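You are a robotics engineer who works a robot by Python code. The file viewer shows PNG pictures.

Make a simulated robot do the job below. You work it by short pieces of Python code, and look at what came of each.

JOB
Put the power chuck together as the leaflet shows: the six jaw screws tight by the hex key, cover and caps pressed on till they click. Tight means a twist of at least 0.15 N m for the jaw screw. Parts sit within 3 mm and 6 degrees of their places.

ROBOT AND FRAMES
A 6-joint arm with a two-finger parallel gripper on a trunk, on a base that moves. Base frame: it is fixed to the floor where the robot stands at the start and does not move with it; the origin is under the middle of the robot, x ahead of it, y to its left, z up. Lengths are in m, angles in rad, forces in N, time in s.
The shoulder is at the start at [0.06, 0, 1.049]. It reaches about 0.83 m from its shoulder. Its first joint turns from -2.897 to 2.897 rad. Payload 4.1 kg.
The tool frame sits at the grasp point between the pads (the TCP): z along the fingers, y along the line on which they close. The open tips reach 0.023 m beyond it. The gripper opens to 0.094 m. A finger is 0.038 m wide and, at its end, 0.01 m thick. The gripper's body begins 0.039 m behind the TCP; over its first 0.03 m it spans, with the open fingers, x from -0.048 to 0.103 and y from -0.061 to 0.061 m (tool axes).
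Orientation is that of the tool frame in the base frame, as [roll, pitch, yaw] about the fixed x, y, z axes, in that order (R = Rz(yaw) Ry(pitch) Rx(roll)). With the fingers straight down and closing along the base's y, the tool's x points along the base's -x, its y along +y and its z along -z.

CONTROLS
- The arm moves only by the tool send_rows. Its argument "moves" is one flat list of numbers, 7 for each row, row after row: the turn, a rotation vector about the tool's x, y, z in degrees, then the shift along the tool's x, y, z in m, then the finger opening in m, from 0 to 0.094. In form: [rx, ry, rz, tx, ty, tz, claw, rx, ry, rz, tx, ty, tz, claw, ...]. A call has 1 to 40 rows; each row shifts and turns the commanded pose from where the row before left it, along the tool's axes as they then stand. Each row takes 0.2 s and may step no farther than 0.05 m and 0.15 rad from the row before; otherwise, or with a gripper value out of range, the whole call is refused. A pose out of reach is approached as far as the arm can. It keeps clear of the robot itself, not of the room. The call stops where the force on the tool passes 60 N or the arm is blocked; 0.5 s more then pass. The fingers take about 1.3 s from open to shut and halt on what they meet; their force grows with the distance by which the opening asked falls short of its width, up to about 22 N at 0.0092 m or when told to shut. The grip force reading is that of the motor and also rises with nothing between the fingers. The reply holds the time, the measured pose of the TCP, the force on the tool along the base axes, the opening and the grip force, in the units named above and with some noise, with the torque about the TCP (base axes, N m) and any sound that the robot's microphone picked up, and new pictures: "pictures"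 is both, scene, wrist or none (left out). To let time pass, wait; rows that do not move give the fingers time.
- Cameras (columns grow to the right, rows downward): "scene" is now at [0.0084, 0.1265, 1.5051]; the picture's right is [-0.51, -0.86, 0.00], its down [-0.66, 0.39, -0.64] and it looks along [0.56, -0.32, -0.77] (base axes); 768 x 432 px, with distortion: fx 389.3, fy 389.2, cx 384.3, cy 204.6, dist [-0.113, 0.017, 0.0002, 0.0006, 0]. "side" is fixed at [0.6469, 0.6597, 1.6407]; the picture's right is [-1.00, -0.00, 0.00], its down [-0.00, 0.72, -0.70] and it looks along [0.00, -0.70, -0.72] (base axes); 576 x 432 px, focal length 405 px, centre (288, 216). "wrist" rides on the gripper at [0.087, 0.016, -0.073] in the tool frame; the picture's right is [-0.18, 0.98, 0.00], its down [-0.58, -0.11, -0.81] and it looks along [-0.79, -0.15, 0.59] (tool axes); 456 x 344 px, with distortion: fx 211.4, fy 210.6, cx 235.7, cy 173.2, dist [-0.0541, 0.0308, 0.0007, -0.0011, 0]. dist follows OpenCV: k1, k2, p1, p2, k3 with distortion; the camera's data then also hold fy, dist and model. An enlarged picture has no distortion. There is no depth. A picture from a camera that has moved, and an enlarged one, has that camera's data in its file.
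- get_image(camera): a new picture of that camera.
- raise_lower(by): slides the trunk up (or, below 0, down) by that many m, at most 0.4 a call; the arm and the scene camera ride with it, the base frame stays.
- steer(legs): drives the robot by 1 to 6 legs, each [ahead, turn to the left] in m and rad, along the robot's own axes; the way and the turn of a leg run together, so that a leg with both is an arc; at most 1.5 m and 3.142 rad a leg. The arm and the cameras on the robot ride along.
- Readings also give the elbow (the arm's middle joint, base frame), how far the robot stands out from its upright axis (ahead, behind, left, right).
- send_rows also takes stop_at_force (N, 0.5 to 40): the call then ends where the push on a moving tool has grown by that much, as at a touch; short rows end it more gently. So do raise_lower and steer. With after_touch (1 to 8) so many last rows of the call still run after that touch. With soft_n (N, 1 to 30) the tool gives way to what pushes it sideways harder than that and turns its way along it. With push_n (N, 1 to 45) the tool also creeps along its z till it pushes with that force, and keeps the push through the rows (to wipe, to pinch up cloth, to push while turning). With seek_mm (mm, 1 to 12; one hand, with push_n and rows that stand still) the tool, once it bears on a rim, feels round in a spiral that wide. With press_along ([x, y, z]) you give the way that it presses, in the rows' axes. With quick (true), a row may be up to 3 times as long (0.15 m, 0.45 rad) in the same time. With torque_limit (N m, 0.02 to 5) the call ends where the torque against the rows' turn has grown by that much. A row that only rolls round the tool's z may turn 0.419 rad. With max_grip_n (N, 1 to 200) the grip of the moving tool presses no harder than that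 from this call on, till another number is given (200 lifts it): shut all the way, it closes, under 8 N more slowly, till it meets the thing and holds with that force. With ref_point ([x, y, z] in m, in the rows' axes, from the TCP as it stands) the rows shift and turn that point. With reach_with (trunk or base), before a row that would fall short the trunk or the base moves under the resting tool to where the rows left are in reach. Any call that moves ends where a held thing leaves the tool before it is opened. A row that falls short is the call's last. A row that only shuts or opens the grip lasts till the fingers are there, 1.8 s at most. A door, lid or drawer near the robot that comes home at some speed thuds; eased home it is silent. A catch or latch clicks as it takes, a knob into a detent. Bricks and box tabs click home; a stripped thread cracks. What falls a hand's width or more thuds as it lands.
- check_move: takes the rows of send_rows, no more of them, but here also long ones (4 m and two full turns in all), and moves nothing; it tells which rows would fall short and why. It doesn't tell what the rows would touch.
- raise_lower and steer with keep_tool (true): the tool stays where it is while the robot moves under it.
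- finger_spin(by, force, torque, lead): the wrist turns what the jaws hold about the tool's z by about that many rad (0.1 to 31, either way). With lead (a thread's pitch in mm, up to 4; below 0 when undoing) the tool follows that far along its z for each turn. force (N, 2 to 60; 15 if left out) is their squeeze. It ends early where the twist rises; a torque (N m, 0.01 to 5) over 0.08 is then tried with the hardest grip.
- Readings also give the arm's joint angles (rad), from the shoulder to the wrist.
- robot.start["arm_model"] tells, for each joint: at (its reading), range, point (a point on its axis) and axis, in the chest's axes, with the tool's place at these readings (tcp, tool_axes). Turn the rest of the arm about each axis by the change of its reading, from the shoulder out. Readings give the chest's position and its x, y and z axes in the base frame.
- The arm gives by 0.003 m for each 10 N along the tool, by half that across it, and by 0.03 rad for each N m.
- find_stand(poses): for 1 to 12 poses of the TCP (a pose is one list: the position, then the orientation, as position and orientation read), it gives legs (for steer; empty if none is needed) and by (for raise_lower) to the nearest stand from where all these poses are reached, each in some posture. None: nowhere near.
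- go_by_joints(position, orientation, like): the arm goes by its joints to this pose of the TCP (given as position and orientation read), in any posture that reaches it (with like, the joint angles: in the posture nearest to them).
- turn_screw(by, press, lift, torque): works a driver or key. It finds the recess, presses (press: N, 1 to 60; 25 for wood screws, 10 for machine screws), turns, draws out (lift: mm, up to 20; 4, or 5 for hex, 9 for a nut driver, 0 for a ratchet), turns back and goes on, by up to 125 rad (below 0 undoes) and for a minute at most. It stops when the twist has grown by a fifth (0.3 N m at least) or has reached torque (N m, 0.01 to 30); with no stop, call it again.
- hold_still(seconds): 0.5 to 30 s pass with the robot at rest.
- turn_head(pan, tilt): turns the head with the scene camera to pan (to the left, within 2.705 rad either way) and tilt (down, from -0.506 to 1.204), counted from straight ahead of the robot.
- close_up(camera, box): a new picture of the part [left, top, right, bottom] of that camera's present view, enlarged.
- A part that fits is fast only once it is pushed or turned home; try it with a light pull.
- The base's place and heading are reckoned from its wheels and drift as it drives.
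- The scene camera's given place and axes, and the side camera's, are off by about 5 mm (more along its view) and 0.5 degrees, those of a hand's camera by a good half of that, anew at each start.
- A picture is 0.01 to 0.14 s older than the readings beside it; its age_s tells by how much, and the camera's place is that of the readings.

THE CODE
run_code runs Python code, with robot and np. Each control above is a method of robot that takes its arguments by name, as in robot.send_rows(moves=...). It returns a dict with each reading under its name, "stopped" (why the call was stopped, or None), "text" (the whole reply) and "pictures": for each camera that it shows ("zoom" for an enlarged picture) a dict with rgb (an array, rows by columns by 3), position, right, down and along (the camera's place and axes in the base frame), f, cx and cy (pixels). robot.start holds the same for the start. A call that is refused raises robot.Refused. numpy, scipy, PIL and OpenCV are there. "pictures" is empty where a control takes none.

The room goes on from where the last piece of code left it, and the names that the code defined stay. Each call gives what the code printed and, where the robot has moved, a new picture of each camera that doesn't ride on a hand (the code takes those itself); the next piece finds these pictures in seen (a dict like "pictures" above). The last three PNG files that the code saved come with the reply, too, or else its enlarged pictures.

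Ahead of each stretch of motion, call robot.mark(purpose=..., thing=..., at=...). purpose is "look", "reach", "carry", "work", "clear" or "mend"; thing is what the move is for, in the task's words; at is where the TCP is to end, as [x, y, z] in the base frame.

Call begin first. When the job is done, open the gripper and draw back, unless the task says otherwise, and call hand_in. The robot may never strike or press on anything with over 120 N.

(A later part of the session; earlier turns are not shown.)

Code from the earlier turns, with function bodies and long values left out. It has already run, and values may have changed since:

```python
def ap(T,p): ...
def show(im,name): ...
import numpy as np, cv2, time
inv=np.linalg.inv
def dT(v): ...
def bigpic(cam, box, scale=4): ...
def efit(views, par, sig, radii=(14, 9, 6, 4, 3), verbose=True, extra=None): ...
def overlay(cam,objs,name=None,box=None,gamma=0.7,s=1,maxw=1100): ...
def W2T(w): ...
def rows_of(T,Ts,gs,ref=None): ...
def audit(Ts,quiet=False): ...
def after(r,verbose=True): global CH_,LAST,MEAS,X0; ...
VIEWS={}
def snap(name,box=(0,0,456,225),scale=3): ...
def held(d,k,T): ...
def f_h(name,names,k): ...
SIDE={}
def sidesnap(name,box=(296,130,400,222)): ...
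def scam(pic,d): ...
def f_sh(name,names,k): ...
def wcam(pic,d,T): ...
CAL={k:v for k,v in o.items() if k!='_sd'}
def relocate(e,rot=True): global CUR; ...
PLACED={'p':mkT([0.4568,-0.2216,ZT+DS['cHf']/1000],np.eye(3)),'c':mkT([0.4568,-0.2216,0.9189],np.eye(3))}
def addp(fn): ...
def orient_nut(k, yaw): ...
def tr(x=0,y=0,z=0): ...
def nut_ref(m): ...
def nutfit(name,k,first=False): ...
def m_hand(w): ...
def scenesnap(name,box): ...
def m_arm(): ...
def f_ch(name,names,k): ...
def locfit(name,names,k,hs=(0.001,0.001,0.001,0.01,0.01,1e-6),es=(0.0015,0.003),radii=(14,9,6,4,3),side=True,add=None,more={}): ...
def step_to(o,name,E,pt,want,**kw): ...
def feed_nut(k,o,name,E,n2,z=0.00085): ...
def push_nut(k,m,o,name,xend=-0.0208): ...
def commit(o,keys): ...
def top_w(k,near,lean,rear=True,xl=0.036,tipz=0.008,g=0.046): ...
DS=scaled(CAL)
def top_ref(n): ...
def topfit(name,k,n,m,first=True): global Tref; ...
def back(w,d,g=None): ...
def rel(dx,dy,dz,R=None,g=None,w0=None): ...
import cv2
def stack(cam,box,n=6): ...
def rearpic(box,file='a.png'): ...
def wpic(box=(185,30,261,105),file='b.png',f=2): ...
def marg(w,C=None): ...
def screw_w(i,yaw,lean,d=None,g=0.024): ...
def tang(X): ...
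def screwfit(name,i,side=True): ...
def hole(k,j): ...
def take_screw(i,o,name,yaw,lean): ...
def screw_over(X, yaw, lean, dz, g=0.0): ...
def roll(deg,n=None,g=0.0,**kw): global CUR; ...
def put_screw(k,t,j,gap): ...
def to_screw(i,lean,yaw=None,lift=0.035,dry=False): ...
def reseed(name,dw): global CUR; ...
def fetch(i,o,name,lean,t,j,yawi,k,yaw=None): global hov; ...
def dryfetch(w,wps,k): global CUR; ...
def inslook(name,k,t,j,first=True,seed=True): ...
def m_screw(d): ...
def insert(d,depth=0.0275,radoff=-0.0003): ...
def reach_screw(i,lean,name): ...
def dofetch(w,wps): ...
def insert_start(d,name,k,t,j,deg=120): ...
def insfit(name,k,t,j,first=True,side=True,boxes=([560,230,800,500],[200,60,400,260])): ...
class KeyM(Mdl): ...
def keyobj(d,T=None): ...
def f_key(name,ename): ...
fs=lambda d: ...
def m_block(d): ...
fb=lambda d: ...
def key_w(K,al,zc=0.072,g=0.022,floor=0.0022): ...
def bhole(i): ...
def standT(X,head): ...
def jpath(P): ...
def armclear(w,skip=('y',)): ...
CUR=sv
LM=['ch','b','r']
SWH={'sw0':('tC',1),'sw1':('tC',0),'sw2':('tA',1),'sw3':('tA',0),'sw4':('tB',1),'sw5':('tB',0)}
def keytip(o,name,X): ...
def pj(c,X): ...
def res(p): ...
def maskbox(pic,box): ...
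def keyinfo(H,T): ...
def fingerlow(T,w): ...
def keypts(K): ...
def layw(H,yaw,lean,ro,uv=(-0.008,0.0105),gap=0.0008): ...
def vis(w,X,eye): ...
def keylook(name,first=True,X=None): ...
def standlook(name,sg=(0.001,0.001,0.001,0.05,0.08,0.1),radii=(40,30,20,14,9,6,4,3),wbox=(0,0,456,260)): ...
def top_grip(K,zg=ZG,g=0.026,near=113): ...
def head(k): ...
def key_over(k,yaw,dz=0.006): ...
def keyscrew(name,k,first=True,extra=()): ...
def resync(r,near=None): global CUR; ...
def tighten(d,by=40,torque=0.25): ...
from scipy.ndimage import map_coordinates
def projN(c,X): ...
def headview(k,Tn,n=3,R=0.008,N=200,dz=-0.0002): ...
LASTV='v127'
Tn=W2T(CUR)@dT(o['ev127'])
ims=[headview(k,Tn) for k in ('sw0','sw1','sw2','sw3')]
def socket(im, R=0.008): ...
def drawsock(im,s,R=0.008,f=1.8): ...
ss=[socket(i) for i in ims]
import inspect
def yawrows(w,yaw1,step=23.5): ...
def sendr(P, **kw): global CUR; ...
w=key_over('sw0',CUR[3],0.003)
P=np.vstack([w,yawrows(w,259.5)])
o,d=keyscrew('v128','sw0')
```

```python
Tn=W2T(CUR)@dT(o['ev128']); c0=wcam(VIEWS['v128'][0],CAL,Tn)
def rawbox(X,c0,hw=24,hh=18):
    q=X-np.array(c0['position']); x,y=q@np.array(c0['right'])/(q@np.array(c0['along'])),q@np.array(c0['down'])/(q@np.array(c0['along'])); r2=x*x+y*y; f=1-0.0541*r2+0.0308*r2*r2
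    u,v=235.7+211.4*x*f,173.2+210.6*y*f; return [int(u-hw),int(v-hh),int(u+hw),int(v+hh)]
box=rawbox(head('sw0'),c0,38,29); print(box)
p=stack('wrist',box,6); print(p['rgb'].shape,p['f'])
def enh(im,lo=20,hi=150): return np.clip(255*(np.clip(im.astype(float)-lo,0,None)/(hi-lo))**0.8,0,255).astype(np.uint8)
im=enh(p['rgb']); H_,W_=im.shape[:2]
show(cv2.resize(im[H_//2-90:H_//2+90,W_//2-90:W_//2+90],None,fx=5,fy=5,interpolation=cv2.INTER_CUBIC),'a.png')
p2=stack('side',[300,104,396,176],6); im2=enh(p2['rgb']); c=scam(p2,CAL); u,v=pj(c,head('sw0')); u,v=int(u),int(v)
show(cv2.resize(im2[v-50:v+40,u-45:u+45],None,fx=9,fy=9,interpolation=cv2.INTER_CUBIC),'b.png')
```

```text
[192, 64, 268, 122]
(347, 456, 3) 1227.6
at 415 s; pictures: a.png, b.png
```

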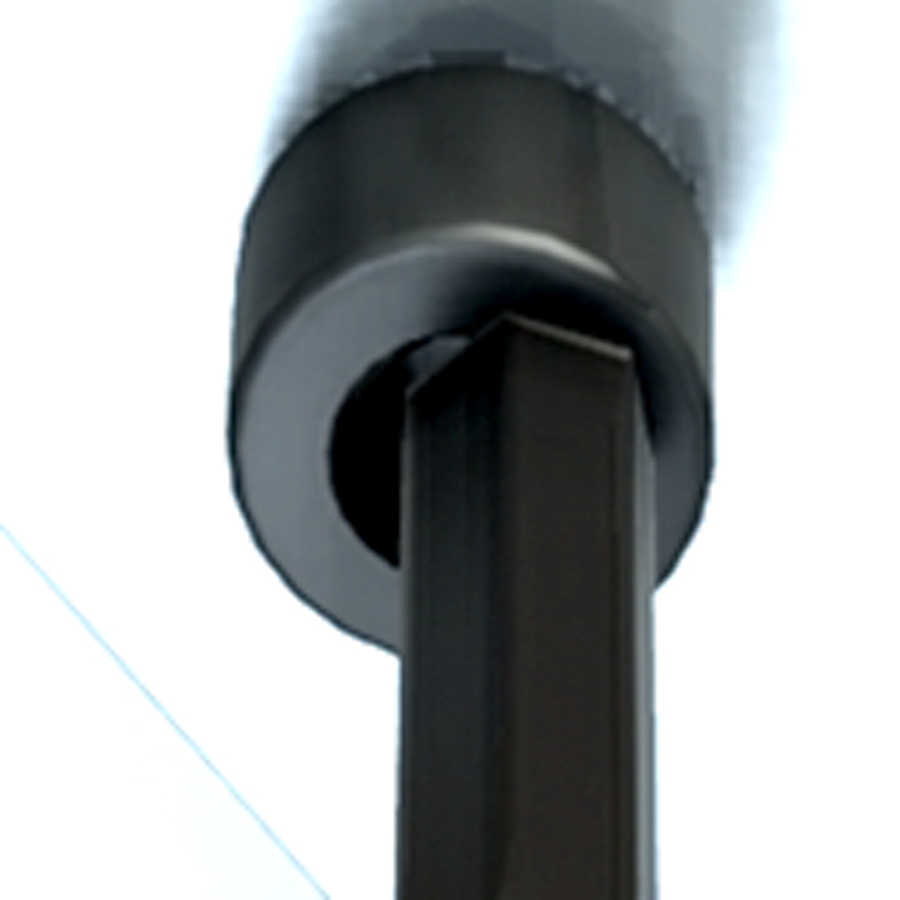

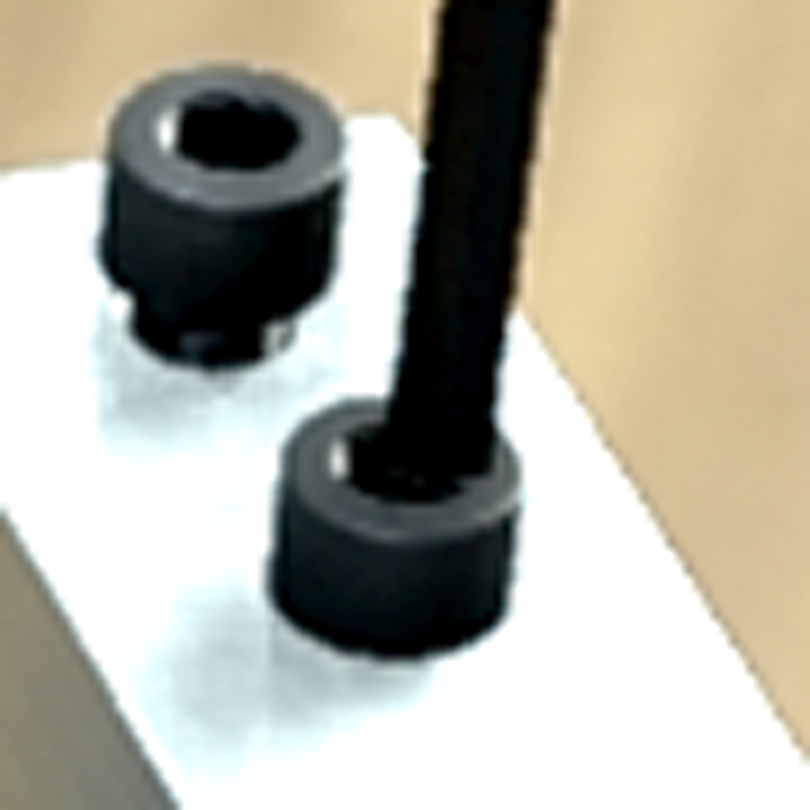

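```python
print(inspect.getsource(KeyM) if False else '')
PS=bigpic('side',[316,92,386,152],6)
f=addp(f_sh('v128',LM,'y'))
SIDE['v128']=(PS,SIDE['v128'][1],SIDE['v128'][2])
f=addp(f_sh('v128',LM,'y')); c,ob=f(o)
im=overlay(c,ob,maxw=1000); print(im.shape)
c2=dict(c); c2['rgb']=enh(c['rgb'],10,170)
show(overlay(c2,ob,box=[60,0,330,360],s=3),'a.png')
import dis
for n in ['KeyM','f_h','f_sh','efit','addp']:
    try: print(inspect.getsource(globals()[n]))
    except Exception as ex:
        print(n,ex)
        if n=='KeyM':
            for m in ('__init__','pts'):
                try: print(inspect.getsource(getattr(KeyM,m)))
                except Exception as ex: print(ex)
```

```text
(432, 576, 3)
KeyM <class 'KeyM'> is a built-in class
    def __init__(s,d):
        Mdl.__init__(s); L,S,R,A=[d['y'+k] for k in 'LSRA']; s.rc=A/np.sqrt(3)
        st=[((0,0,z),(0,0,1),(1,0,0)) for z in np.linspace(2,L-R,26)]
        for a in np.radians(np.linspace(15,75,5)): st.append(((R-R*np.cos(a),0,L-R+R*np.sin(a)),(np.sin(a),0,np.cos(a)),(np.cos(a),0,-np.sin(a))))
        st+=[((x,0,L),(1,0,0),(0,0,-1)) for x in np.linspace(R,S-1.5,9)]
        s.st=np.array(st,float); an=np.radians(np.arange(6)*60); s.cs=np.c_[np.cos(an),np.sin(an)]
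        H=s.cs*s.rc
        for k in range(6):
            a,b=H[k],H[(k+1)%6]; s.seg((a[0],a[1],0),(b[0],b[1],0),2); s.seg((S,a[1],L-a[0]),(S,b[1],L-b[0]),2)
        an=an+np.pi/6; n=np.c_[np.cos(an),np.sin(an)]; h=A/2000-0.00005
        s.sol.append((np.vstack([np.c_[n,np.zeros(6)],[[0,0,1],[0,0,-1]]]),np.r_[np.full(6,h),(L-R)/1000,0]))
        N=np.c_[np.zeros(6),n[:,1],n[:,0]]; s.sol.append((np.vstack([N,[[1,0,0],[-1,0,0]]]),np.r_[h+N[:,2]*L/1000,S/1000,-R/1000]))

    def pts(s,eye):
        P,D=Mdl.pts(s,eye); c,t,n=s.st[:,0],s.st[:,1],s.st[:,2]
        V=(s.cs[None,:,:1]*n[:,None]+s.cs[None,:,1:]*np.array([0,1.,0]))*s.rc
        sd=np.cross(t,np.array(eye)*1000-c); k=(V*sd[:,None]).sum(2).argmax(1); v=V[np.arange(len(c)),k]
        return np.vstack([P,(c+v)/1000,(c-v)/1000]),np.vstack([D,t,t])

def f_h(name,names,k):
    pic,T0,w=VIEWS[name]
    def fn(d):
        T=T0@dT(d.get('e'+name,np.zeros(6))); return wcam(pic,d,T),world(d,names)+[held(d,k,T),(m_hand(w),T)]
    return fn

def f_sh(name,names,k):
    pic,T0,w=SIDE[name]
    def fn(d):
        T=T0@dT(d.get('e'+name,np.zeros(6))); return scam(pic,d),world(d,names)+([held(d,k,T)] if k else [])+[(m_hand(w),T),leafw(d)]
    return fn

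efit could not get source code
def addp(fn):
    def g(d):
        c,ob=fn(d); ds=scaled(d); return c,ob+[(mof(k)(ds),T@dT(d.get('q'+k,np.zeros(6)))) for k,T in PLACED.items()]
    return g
at 415 s; pictures: a.png
```

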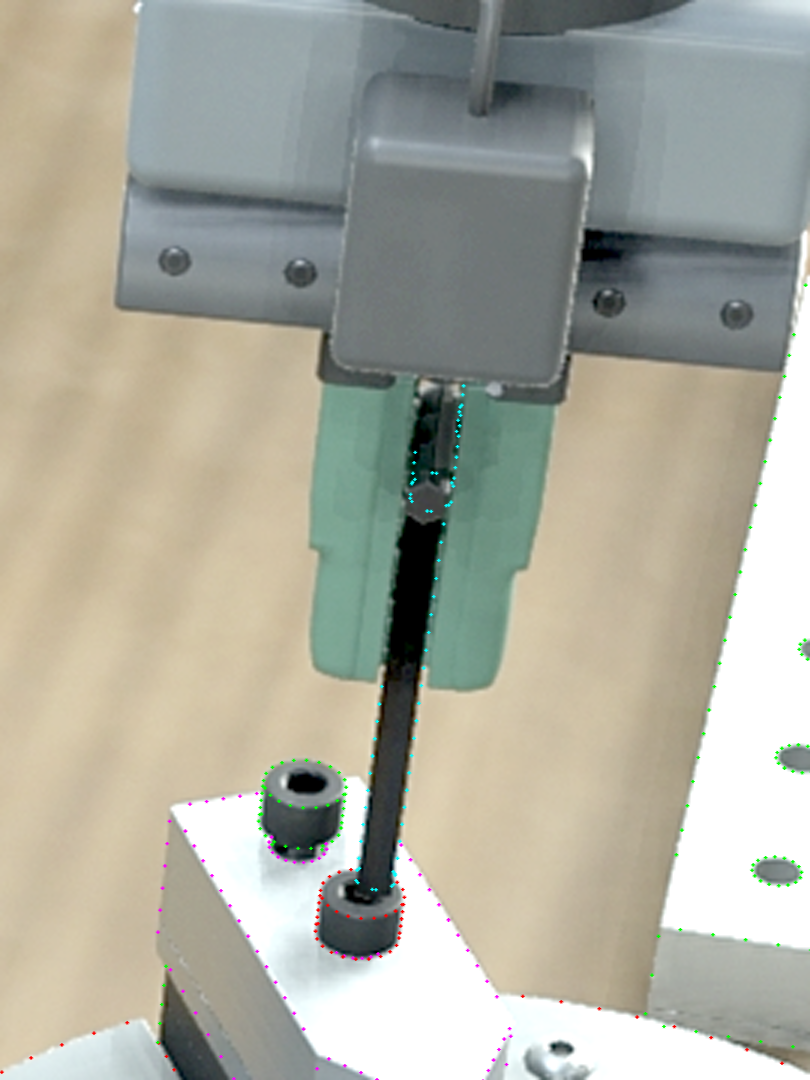

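```python
CAL['h']=np.array([-0.0012,-0.0002,-0.0018,0,0.008,0.001])
VIEWS['v128']=(bigpic('wrist',[0,0,456,225],3),VIEWS['v128'][1],VIEWS['v128'][2])
def fitkey(name,k,extra=(),hs=(0.0005,0.0002,0.0007,0.003,0.01,0.005),radii=(14,9,6,4,3),zoom=None):
    t=SWH[k][0]
    more={'q'+k:[0.0004,0.0004,0.0005,0.003,0.003,1e-6],'q'+t:[0.0005,0.0003,0.0002,0.002,0.002,0.003]}
    for e in extra: more['q'+e]=[0.0005,0.0005,0.001,0.003,0.003,1e-6]
    par=dict(CAL); par['e'+name]=np.zeros(6); sg={'e'+name:[0.002]*3+[0.005]*3,'h':list(hs)}; sg.update(more)
    for m_ in more: par[m_]=np.zeros(6)
    vs=[(VIEWS[name][0],addp(f_h(name,LM,'y'))),(SIDE[name][0],addp(f_sh(name,LM,'y')))]
    if zoom is not None:
        VIEWS[name+'z']=(zoom,)+VIEWS[name][1:]
        fz=f_h(name+'z',LM,'y')
        vs.append((zoom,addp(lambda d: fz({**d,'e'+name+'z':d['e'+name]}))))
    o=efit(vs,par,sg,radii=radii); e=o['e'+name]
    Tn=W2T(CUR)@dT(e); Th=held(o,'y',Tn)[1]; Hh=inv(Tn)@Th
    print('e',(e[:3]*1000).round(2),np.degrees(e[3:]).round(2),'in hand tip',(Hh[:3,3]*1000).round(2),'axis',np.degrees(Hh[:2,2]).round(2),'roll',np.degrees(Hh[1,0]).round(1))
    return o,vs,more
pz=dict(p); pz['rgb']=enh(p['rgb'],15,200)
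o,vs,more=fitkey('v128','sw0',zoom=pz,radii=(20,14,9,6,4,3))
X=ap(PLACED['sw0']@dT(o['qsw0']),[0,0,DS['sH']/1000]); d,Th=keytip(o,'v128',X)
c,ob=vs[2][1](o); show(overlay(c,ob,box=[138,83,318,263],s=5),'a.png')
c,ob=vs[1][1](o); c2=dict(c); c2['rgb']=enh(c['rgb'],10,170); show(overlay(c2,ob,box=[100,100,260,340],s=4),'b.png')
```

```text
fit: ['746/809 med0.41', '750/787 med0.37', '138/161 med0.33']
e [-0.    1.59 -0.2 ] [0.16 0.11 0.14] in hand tip [ 0.59 -0.13 74.25] axis [-0.91 -0.02] roll -0.0
tip-target mm [-1.89 -0.53  0.04] tang -1.85 rad -0.66 tilt [0.05 1.03] head 79.3
at 415 s; pictures: a.png, b.png
```

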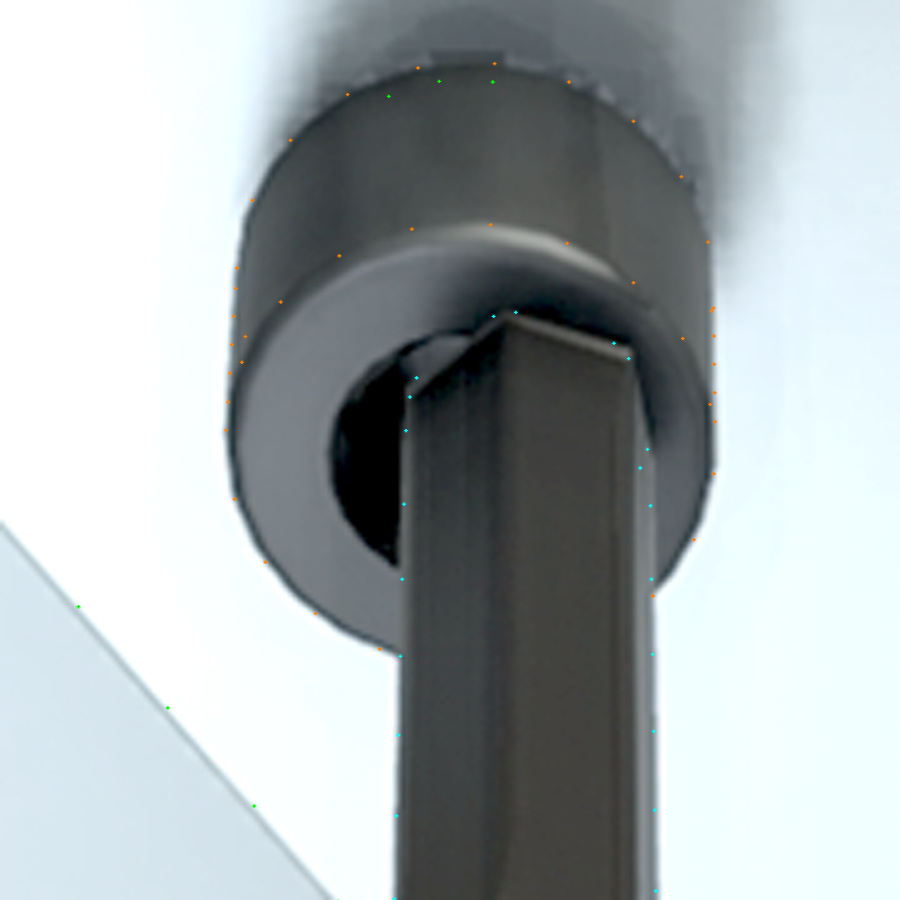

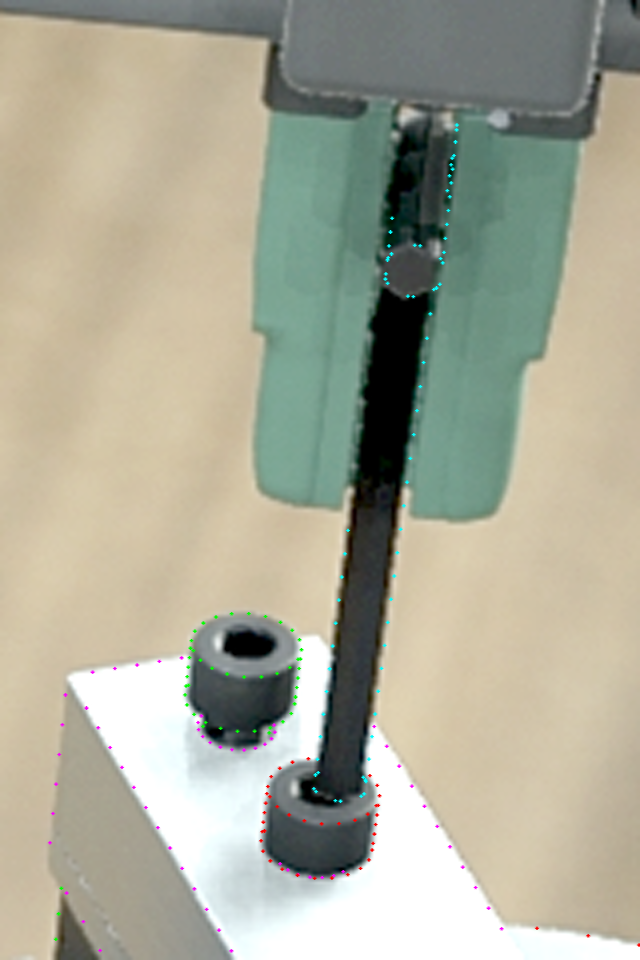

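```python
commit(o,[x[1:] for x in more]); CAL['h']=o['h']
def keyfit(name,k,extra=(),radii=(20,14,9,6,4,3),pic=True,n=3):
    t=SWH[k][0]; snap(name); sidesnap(name,{'tC':(300,92,400,190),'tA':(290,105,394,205),'tB':(330,98,434,198)}[t])
    c0=wcam(VIEWS[name][0],CAL,W2T(CUR)); Th=held(CAL,'y',W2T(CUR))[1]
    p=stack('wrist',rawbox(Th[:3,3],c0,38,29),n); p['rgb']=enh(p['rgb'],15,200)
    o,vs,more=fitkey(name,k,extra,zoom=p,radii=radii)
    X=ap(PLACED[k]@dT(o['q'+k]),[0,0,DS['sH']/1000]); d,Th=keytip(o,name,X)
    if pic:
        c,ob=vs[2][1](o); show(overlay(c,ob,box=[118,83,338,263],s=4),'a.png')
        c,ob=vs[1][1](o); c2=dict(c); c2['rgb']=enh(c['rgb'],10,170); u,v=pj(c,X); show(overlay(c2,ob,box=[int(max(0,u-70)),int(max(0,v-170)),int(u+70),int(v+50)],s=3),'b.png')
    commit(o,[x[1:] for x in more]); CAL['h']=o['h']
    print('gaps',{e:round(float(PLACED[e][2,3]-hole(*SWH[e])[2])*1000,2) for e in (k,)+tuple(extra)})
    return o,d
relocate(o['ev128'],rot=False)
w1=CUR.copy(); w1[2]+=0.0015; w1[:2]-=d[:2]*0.4; w2=w1.copy(); w2[:2]=CUR[:2]-d[:2]
robot.mark(purpose='reach',thing='jaw screw',at=list(w2[:3]))
r=sendr(np.array([w1,w2]))
o,d=keyfit('v129','sw0')
```

```text
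sw0 r 58.9; tC r 100.4; 
t 415.6 tcp [  0.4705  -0.2784   1.0485 259.2695   0.0828   0.0233] err mm [ 1.  -0.6  1.1] deg [ 0.02 -0.08  0.23] F [0.0, 0.4, -1.4] M [-0.01, 0.0, 0.01] w 0.0058 22.1 cz 1.157  
   >> joints allow a turn about the tool's z of: [5.236, -0.524]
  t 415.6 J6 -133.9 torque [-0.01, 0.0, 0.01] width 0.0058
fit: ['746/832 med0.39', '1180/1243 med0.36', '140/163 med0.28']
e [0.96 0.35 0.18] [0.14 0.04 0.32] in hand tip [ 0.73 -0.05 74.4 ] axis [-0.99  0.  ] roll 0.0
tip-target mm [-0.61 -0.91  1.24] tang -1.02 rad 0.39 tilt [0.05 1.04] head 79.2
sw0 r 58.9; tC r 100.4; 
gaps {'sw0': 1.64}
at 416 s; pictures: scene, side, a.png, b.png
```

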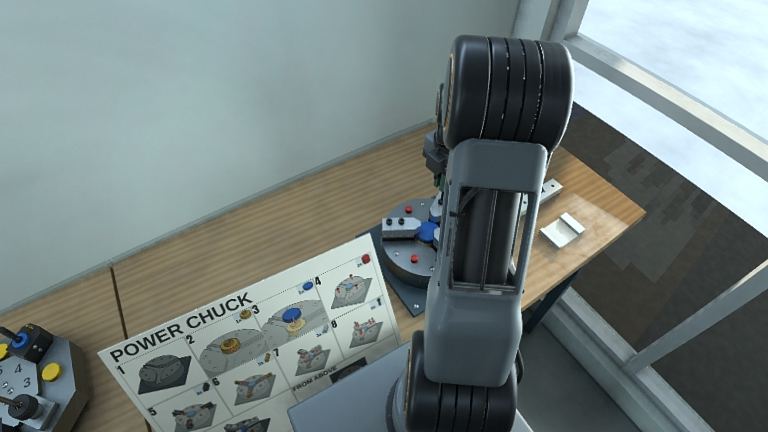

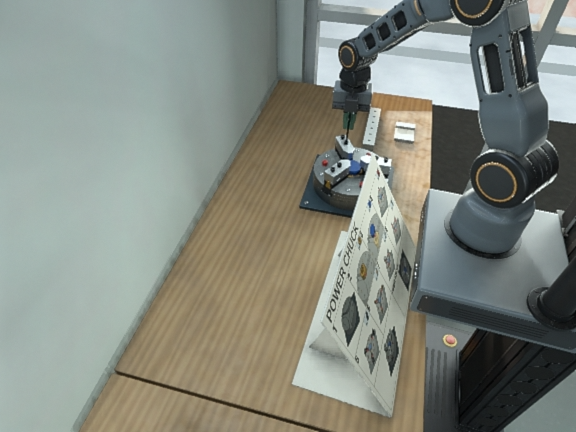

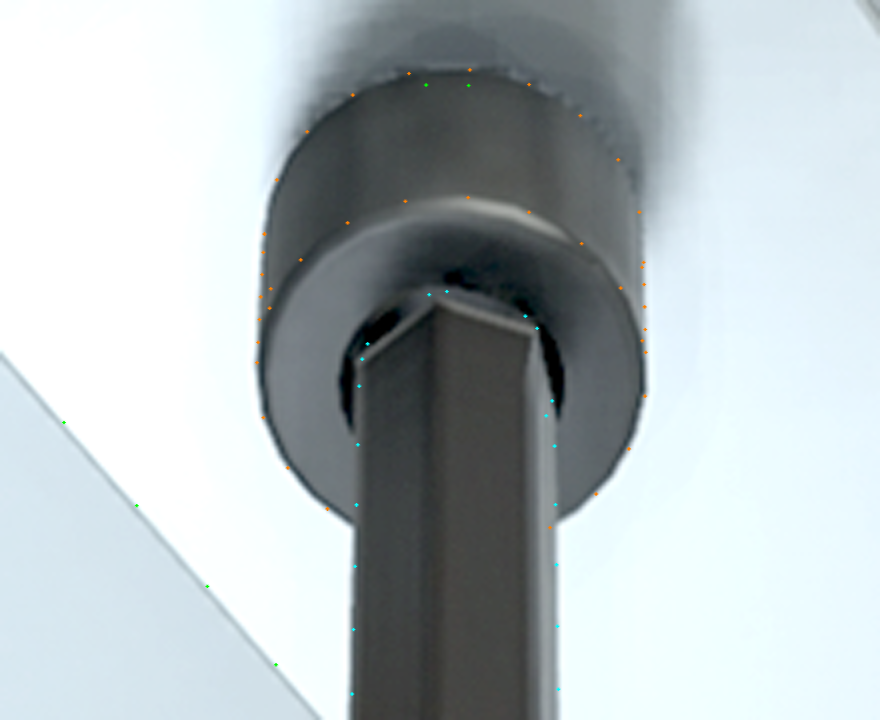

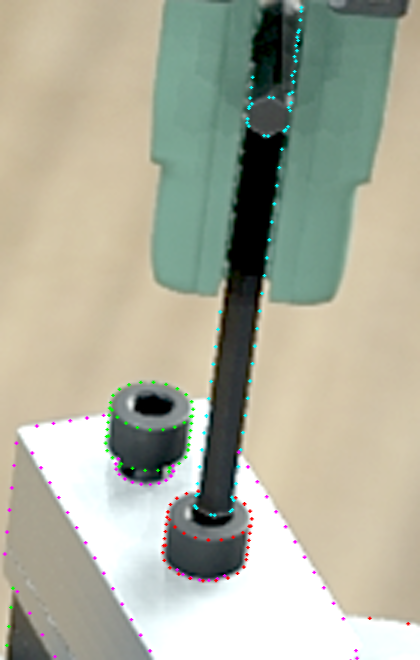

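```python
Tn=W2T(CUR)@dT(o['ev129']); pz=VIEWS['v129z'][0]; c=wcam(pz,o,Tn); Th=held(o,'y',Tn)[1]; X=head('sw0')
f=lambda P:(np.array(pj(c,P))-[118,83])*4
print('head',f(X),'tip',f(Th[:3,3]),[f(ap(Th,[0.00335*np.cos(a),0.00335*np.sin(a),0])).round() for a in np.radians([120,180,240])])
print([f(X+0.00645*np.array([np.cos(a),np.sin(a),0])).round() for a in np.radians([249.5,159.5,339.5])])
print(pz['rgb'].shape)
```

```text
head [451.4054 388.0431] tip [457.596  380.1162] [array([535., 319.]), array([437., 289.]), array([360., 350.])]
[array([445., 206.]), array([646., 385.]), array([257., 391.])]
(347, 456, 3)
at 416 s; pictures: none, as the robot has not moved
```

```python
relocate(o['ev129'],rot=False)
w1=CUR.copy(); w1[:2]-=d[:2]*0.6; w1[2]-=0.0008
P=[w1]
for i in range(3): w=P[-1].copy(); w[2]-=0.0013; P.append(w)
robot.mark(purpose='work',thing='jaw screw',at=list(P[-1][:3]))
r=sendr(np.array(P),stop_at_force=5)
print(r['stopped'])
def tippic(n=2,name='a.png'):
    c0=wcam(VIEWS['v129'][0],CAL,W2T(CUR)); Th=held(CAL,'y',W2T(CUR))[1]
    p=stack('wrist',rawbox(Th[:3,3],c0,38,29),n); im=enh(p['rgb'],15,200)[83:263,118:338]
    im=cv2.resize(im,None,fx=3,fy=3,interpolation=cv2.INTER_CUBIC)
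    if name: show(im,name)
    return im
_=tippic()
```

```text
t 416.8 tcp [  0.4699  -0.2782   1.0433 259.2587   0.0742   0.0078] err mm [ 0.5 -0.1  0.8] deg [ 0.01 -0.07  0.24] F [-0.3, -0.1, 0.4] M [-0.06, -0.01, -0.01] w 0.0058 22.6 cz 1.157  
   >> joints allow a turn about the tool's z of: [5.236, -0.524]
  t 416.8 J6 -133.7 torque [-0.06, -0.01, -0.01] width 0.0058
None
at 417 s; pictures: scene, side, a.png
```

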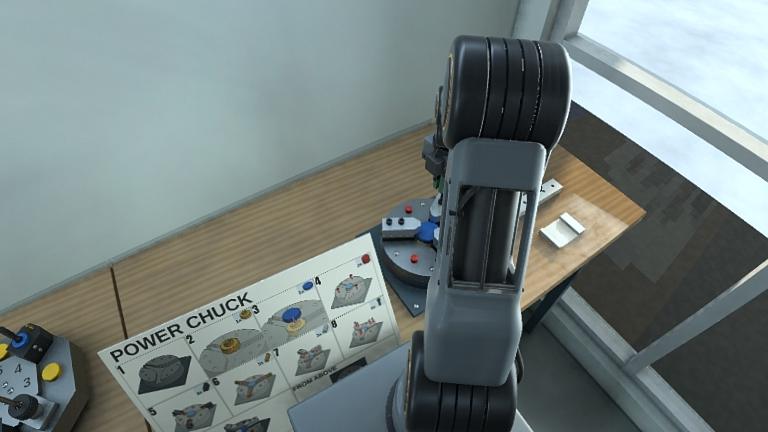

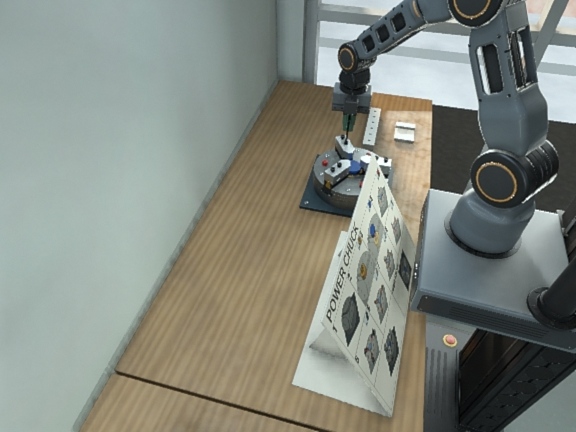

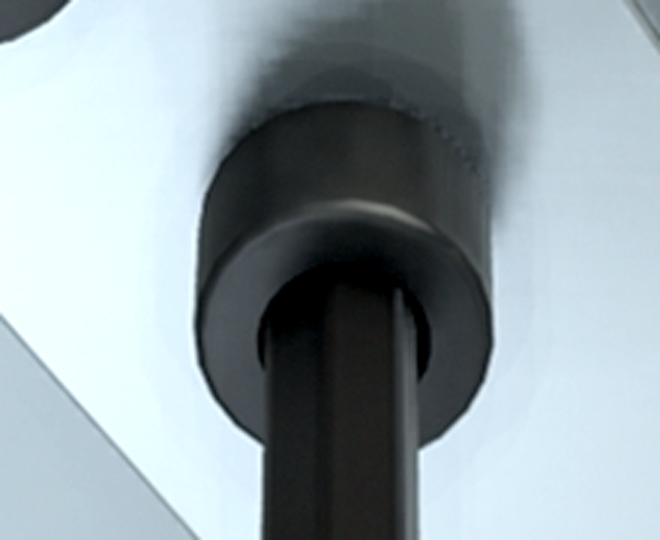

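```python
robot.mark(purpose='work',thing='jaw screw',at=list(CUR[:3]))
r=sendr(yawrows(CUR,CUR[3]-140,20),torque_limit=0.15)
print(r['stopped'])
_=tippic()
```

```text
t 418.9 tcp [  0.4714  -0.279    1.0446 119.478   -0.1052   0.2853] err mm [ 2.1 -0.9  2.1] deg [0.29 0.11 0.02] F [0.6, -2.5, -1.0] M [-0.21, 0.03, 0.02] w 0.0058 22.1 cz 1.1571  
   >> joints allow a turn about the tool's z of: [2.793, -2.967]
  t 418.9 J6 6.6 torque [-0.21, 0.03, 0.02] width 0.0058
None
at 419 s; pictures: scene, side, a.png
```

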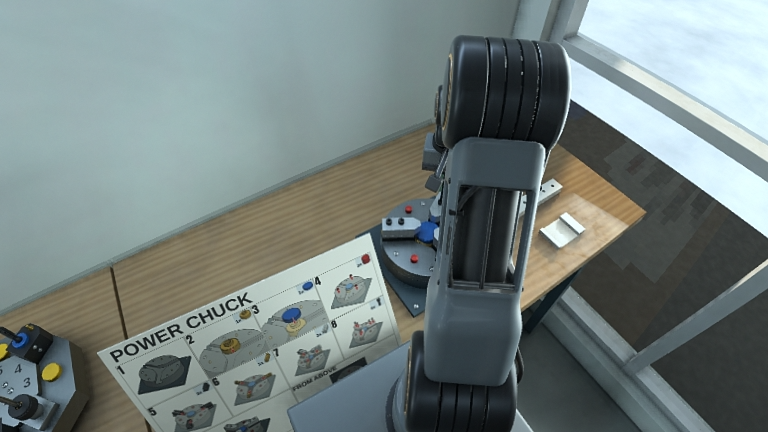

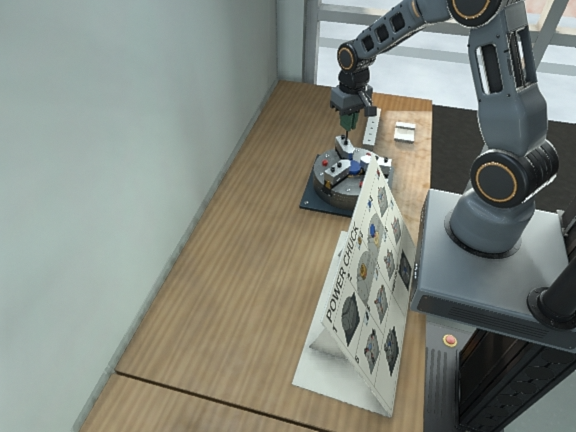

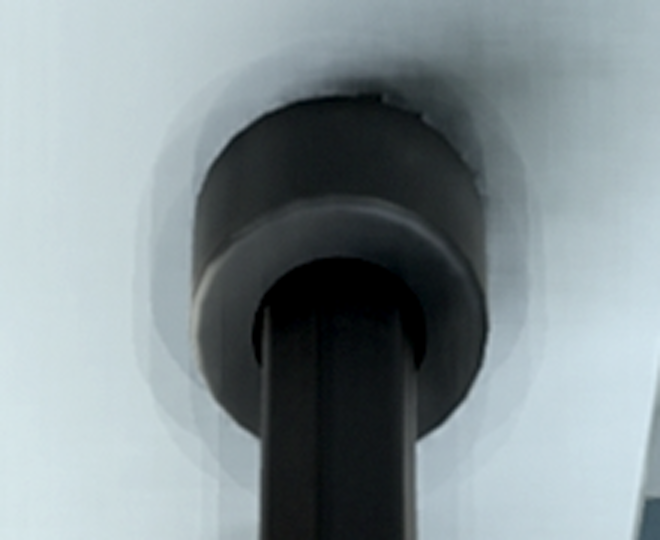

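```python
r=sendr(yawrows(CUR,CUR[3]-153,20),torque_limit=0.15)
print(r['stopped'])
if not r['stopped']:
    w1=CUR.copy(); w1[3]+=4; w2=w1.copy(); w2[2]+=0.0055
    r=sendr(np.array([w1,w2]))
o,d=keyfit('v130','sw0')
```

```text
t 420.8 tcp [  0.4717  -0.2776   1.0427 -33.4437  -0.0326  -0.1141] err mm [2.3 0.5 0.2] deg [-0.11  0.03 -0.06] F [0.7, -1.6, 0.0] M [-0.11, -0.04, 0.01] w 0.0058 21.6 cz 1.157  
   >> joints allow a turn about the tool's z of: [0.175, -5.76]
  t 420.8 J6 159.2 torque [-0.11, -0.04, 0.01] width 0.0058
None
t 421.7 tcp [  0.4727  -0.2783   1.05   -29.254    0.1317   0.0028] err mm [ 3.3 -0.2  2. ] deg [ 0.   -0.13 -0.25] F [-0.3, 0.5, -0.3] M [-0.01, 0.02, 0.01] w 0.0058 21.6 cz 1.157  
   >> joints allow a turn about the tool's z of: [0.175, -5.585]
  t 421.7 J6 155.1 torque [-0.01, 0.02, 0.01] width 0.0058
fit: ['868/933 med0.42', '1137/1216 med0.36', '129/164 med0.60']
e [ 2.23 -1.18 -0.13] [ 0.04 -0.15 -0.24] in hand tip [-0.27  0.09 74.29] axis [-0.67 -0.04] roll 0.0
tip-target mm [1.73 0.41 3.1 ] tang 1.64 rad 0.67 tilt [-0.45  0.25] head 150.8
sw0 r 58.7; tC r 100.5; 
gaps {'sw0': 0.75}
at 422 s; pictures: scene, side, a.png, b.png
```

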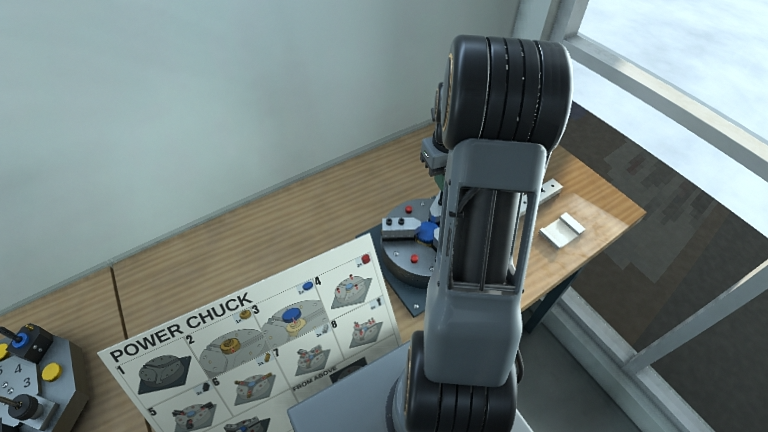

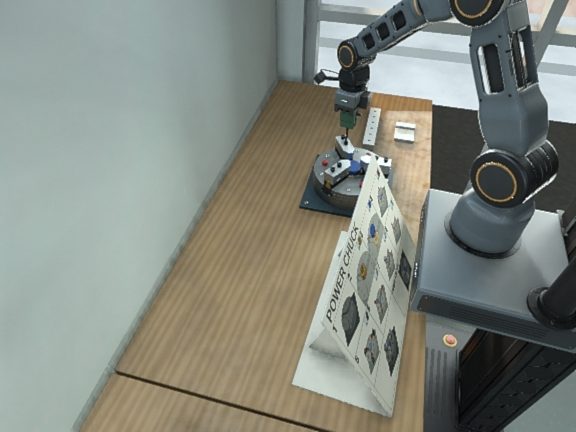

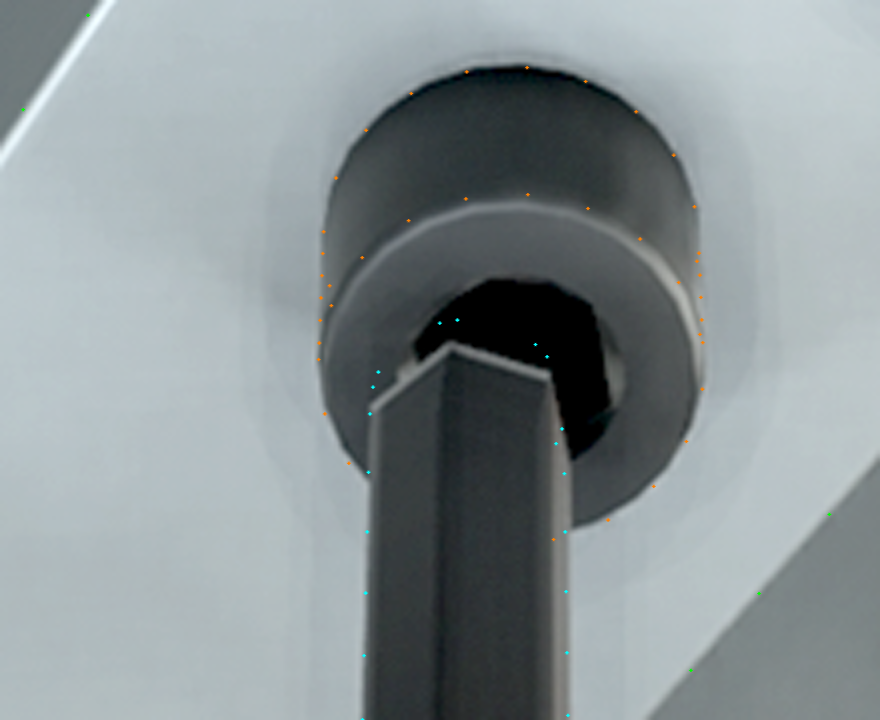

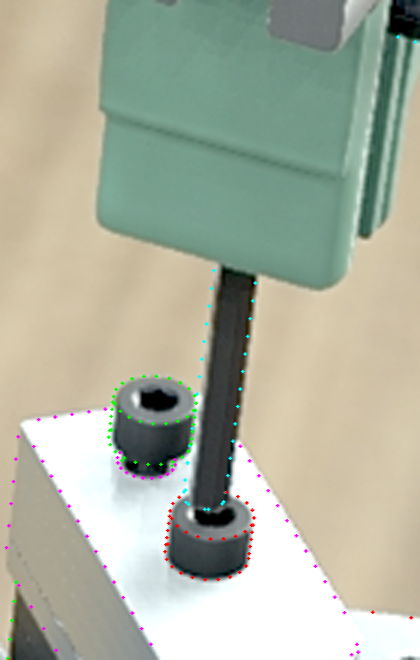

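```python
P=yawrows(CUR,CUR[3]+301,23.5)
r=sendr(P)
name='v131'
o,d=keyfit('v131','sw0')
```

```text
t 424.7 tcp [  0.4708  -0.2762   1.0491 271.3301   0.3189  -0.144 ] err mm [1.4 2.  1.1] deg [-0.14 -0.32  0.17] F [-0.3, -0.6, 0.2] M [0.02, 0.03, 0.01] w 0.0058 21.9 cz 1.157  
   >> joints allow a turn about the tool's z of: [5.411, -0.349]
  t 424.7 J6 -145.8 torque [0.02, 0.03, 0.01] width 0.0058
fit: ['743/819 med0.42', '1166/1227 med0.35', '113/130 med0.34']
e [-0.06 -1.04  0.12] [-0.2  -0.24  0.2 ] in hand tip [-0.78  0.07 73.83] axis [-0.44 -0.14] roll -0.0
tip-target mm [0.27 1.48 3.49] tang 1.08 rad -1.05 tilt [0.33 0.21] head 91.3
sw0 r 58.8; tC r 100.5; 
gaps {'sw0': 0.65}
at 425 s; pictures: scene, side, a.png, b.png
```

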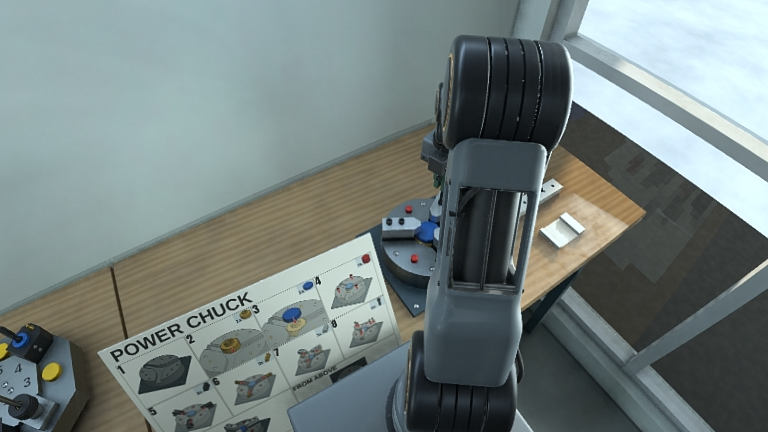

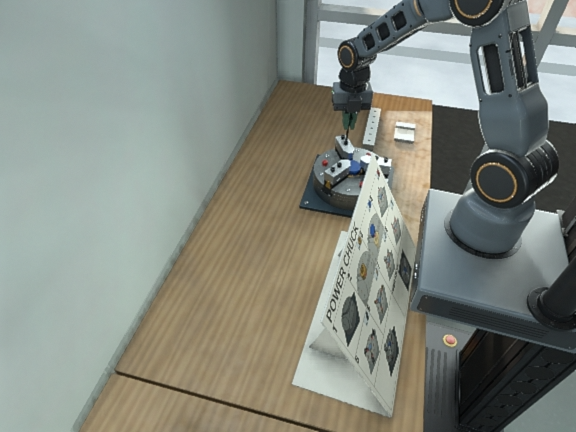

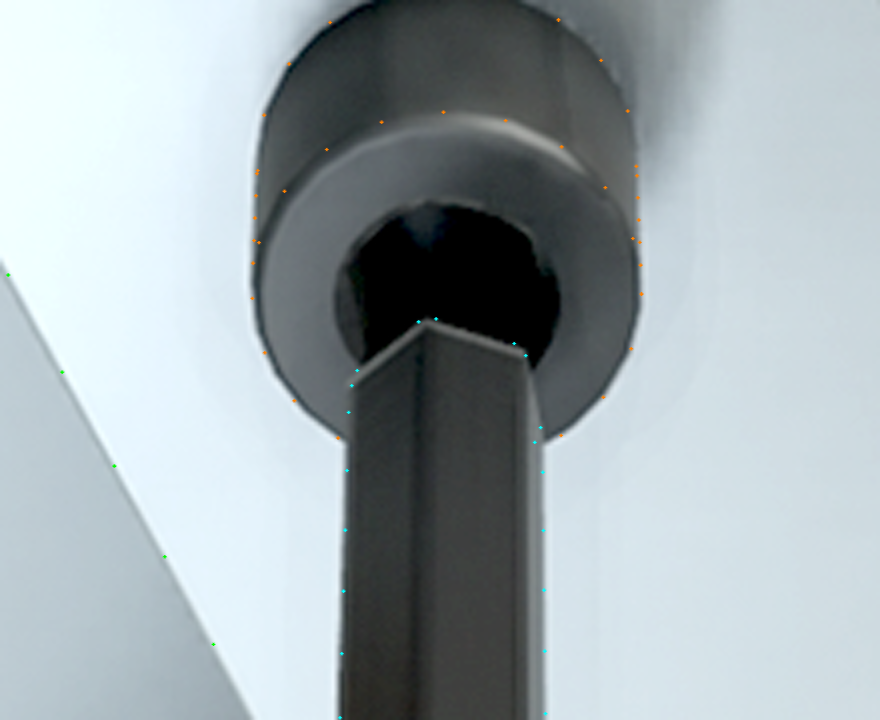

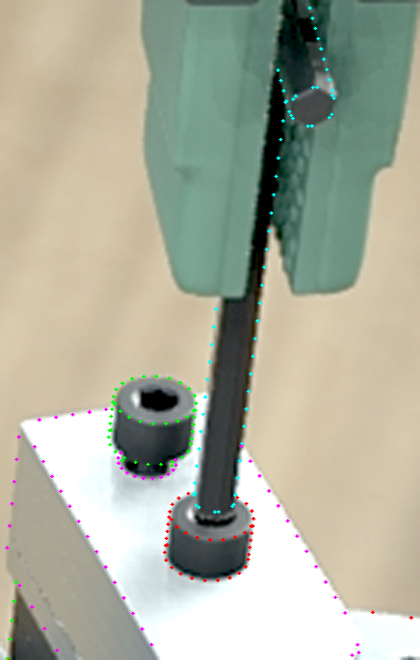

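```python
def insert(o,name,d,depth=0.0037,gain=1.0,f=5):
    relocate(o['e'+name],rot=False)
    w0=CUR.copy(); w1=CUR.copy(); w1[:2]-=d[:2]*gain; top=max(d[2]-0.0008,0.0); w1[2]-=top
    P=[w1] if np.linalg.norm(d[:2])<0.0008 else [w0+(w1-w0)*np.array([0.8,0.8,0.4,0,0,0,0]),w1]
    rest=d[2]-top+depth
    for i in range(3): w=P[-1].copy(); w[2]-=rest/3; P.append(w)
    r=sendr(np.array(P),stop_at_force=f); return r
r=insert(o,'v131',d); print(r['stopped'])
_=tippic()
```

```text
t 426.0 tcp [  0.4712  -0.2791   1.0453 271.2411   0.1834  -0.0398] err mm [0.4 0.8 0.9] deg [-0.04 -0.18  0.26] F [0.4, -0.3, 1.0] M [-0.02, -0.03, 0.0] w 0.0058 22.0 cz 1.157 STOP: stopped in row 4: the force on the tool changed by as much as was asked; the commanded pose now lies on the row's line, as far along as the tool got
   >> joints allow a turn about the tool's z of: [5.411, -0.349] | stopped in row 4: the force on the tool changed by as much as was asked; the commanded pose now lies on the row's line, as far along as the tool got
  t 426.0 J6 -145.8 torque [-0.02, -0.03, 0.0] width 0.0058
stopped in row 4: the force on the tool changed by as much as was asked; the commanded pose now lies on the row's line, as far along as the tool got
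at 426 s; pictures: scene, side, a.png
```

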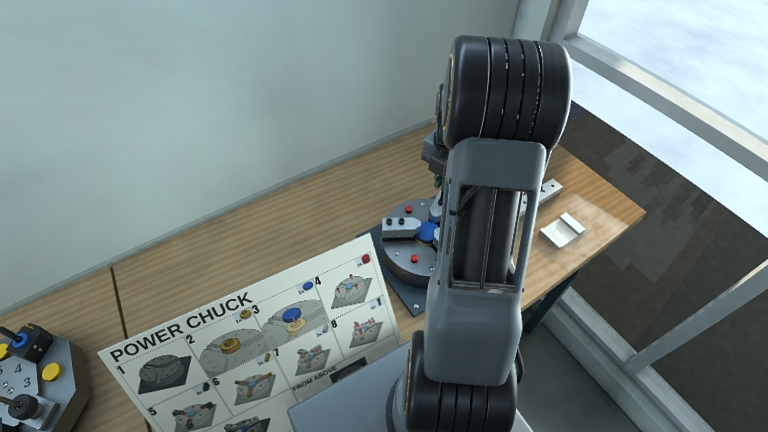

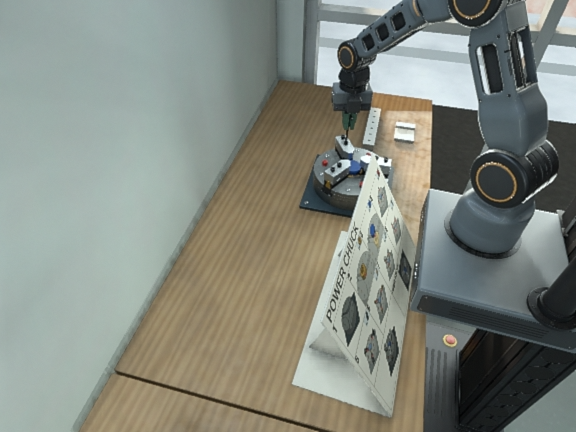

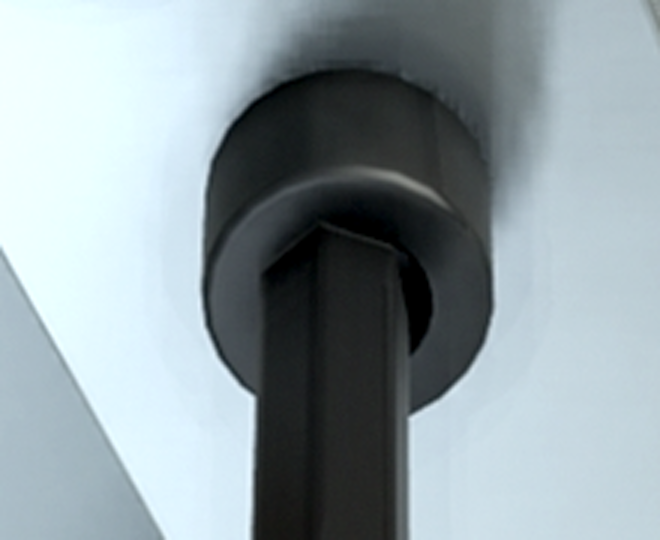

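```python
o,d=keyfit('v132','sw0',radii=(14,9,6,4,3))
print(robot.hold_still.__doc__)
```

```text
fit: ['736/820 med0.44', '1162/1227 med0.35', '117/133 med0.40']
e [ 0.79  0.4  -0.47] [-0.13 -0.1   0.31] in hand tip [-0.85  0.1  73.66] axis [-0.26 -0.2 ] roll -0.0
tip-target mm [ 0.33 -1.35  0.68] tang -0.52 rad 1.29 tilt [0.33 0.16] head 91.1
sw0 r 58.8; tC r 100.5; 
gaps {'sw0': 0.6}
None
at 426 s; pictures: a.png, b.png
```

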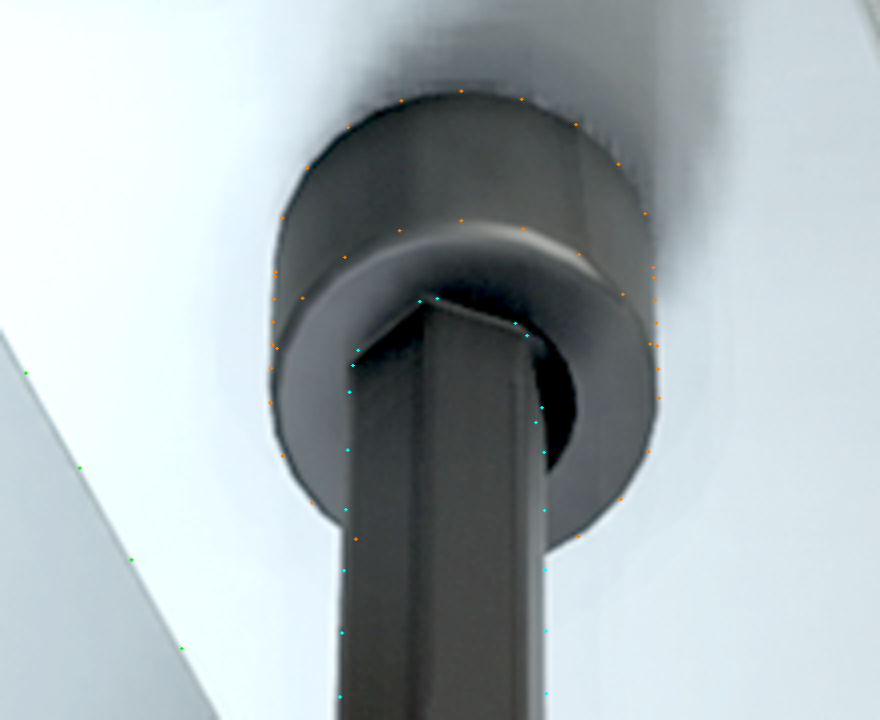

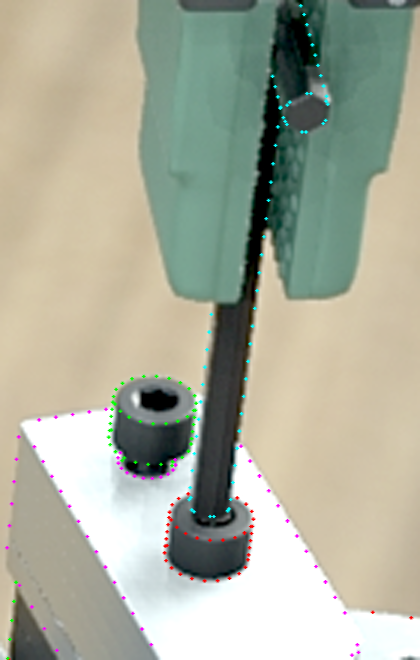

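```python
relocate(o['ev132'],rot=False)
dd=np.array([0.33,-1.15])*0.001
w1=CUR.copy(); w1[:2]-=dd; w1[2]+=0.002
P=[w1]
for dz in (0.0018,0.0015,0.0014,0.0014): w=P[-1].copy(); w[2]-=dz; P.append(w)
r=sendr(np.array(P),stop_at_force=5); print(r['stopped'])
_=tippic()
```

```text
t 427.3 tcp [  0.4708  -0.2785   1.042  271.2153   0.2707  -0.1619] err mm [0.8 1.  1.2] deg [-0.16 -0.27  0.28] F [0.0, -0.7, -0.7] M [0.0, 0.0, 0.01] w 0.0058 22.6 cz 1.157  
   >> joints allow a turn about the tool's z of: [5.411, -0.349]
  t 427.3 J6 -145.7 torque [0.0, 0.0, 0.01] width 0.0058
None
at 427 s; pictures: scene, side, a.png
```

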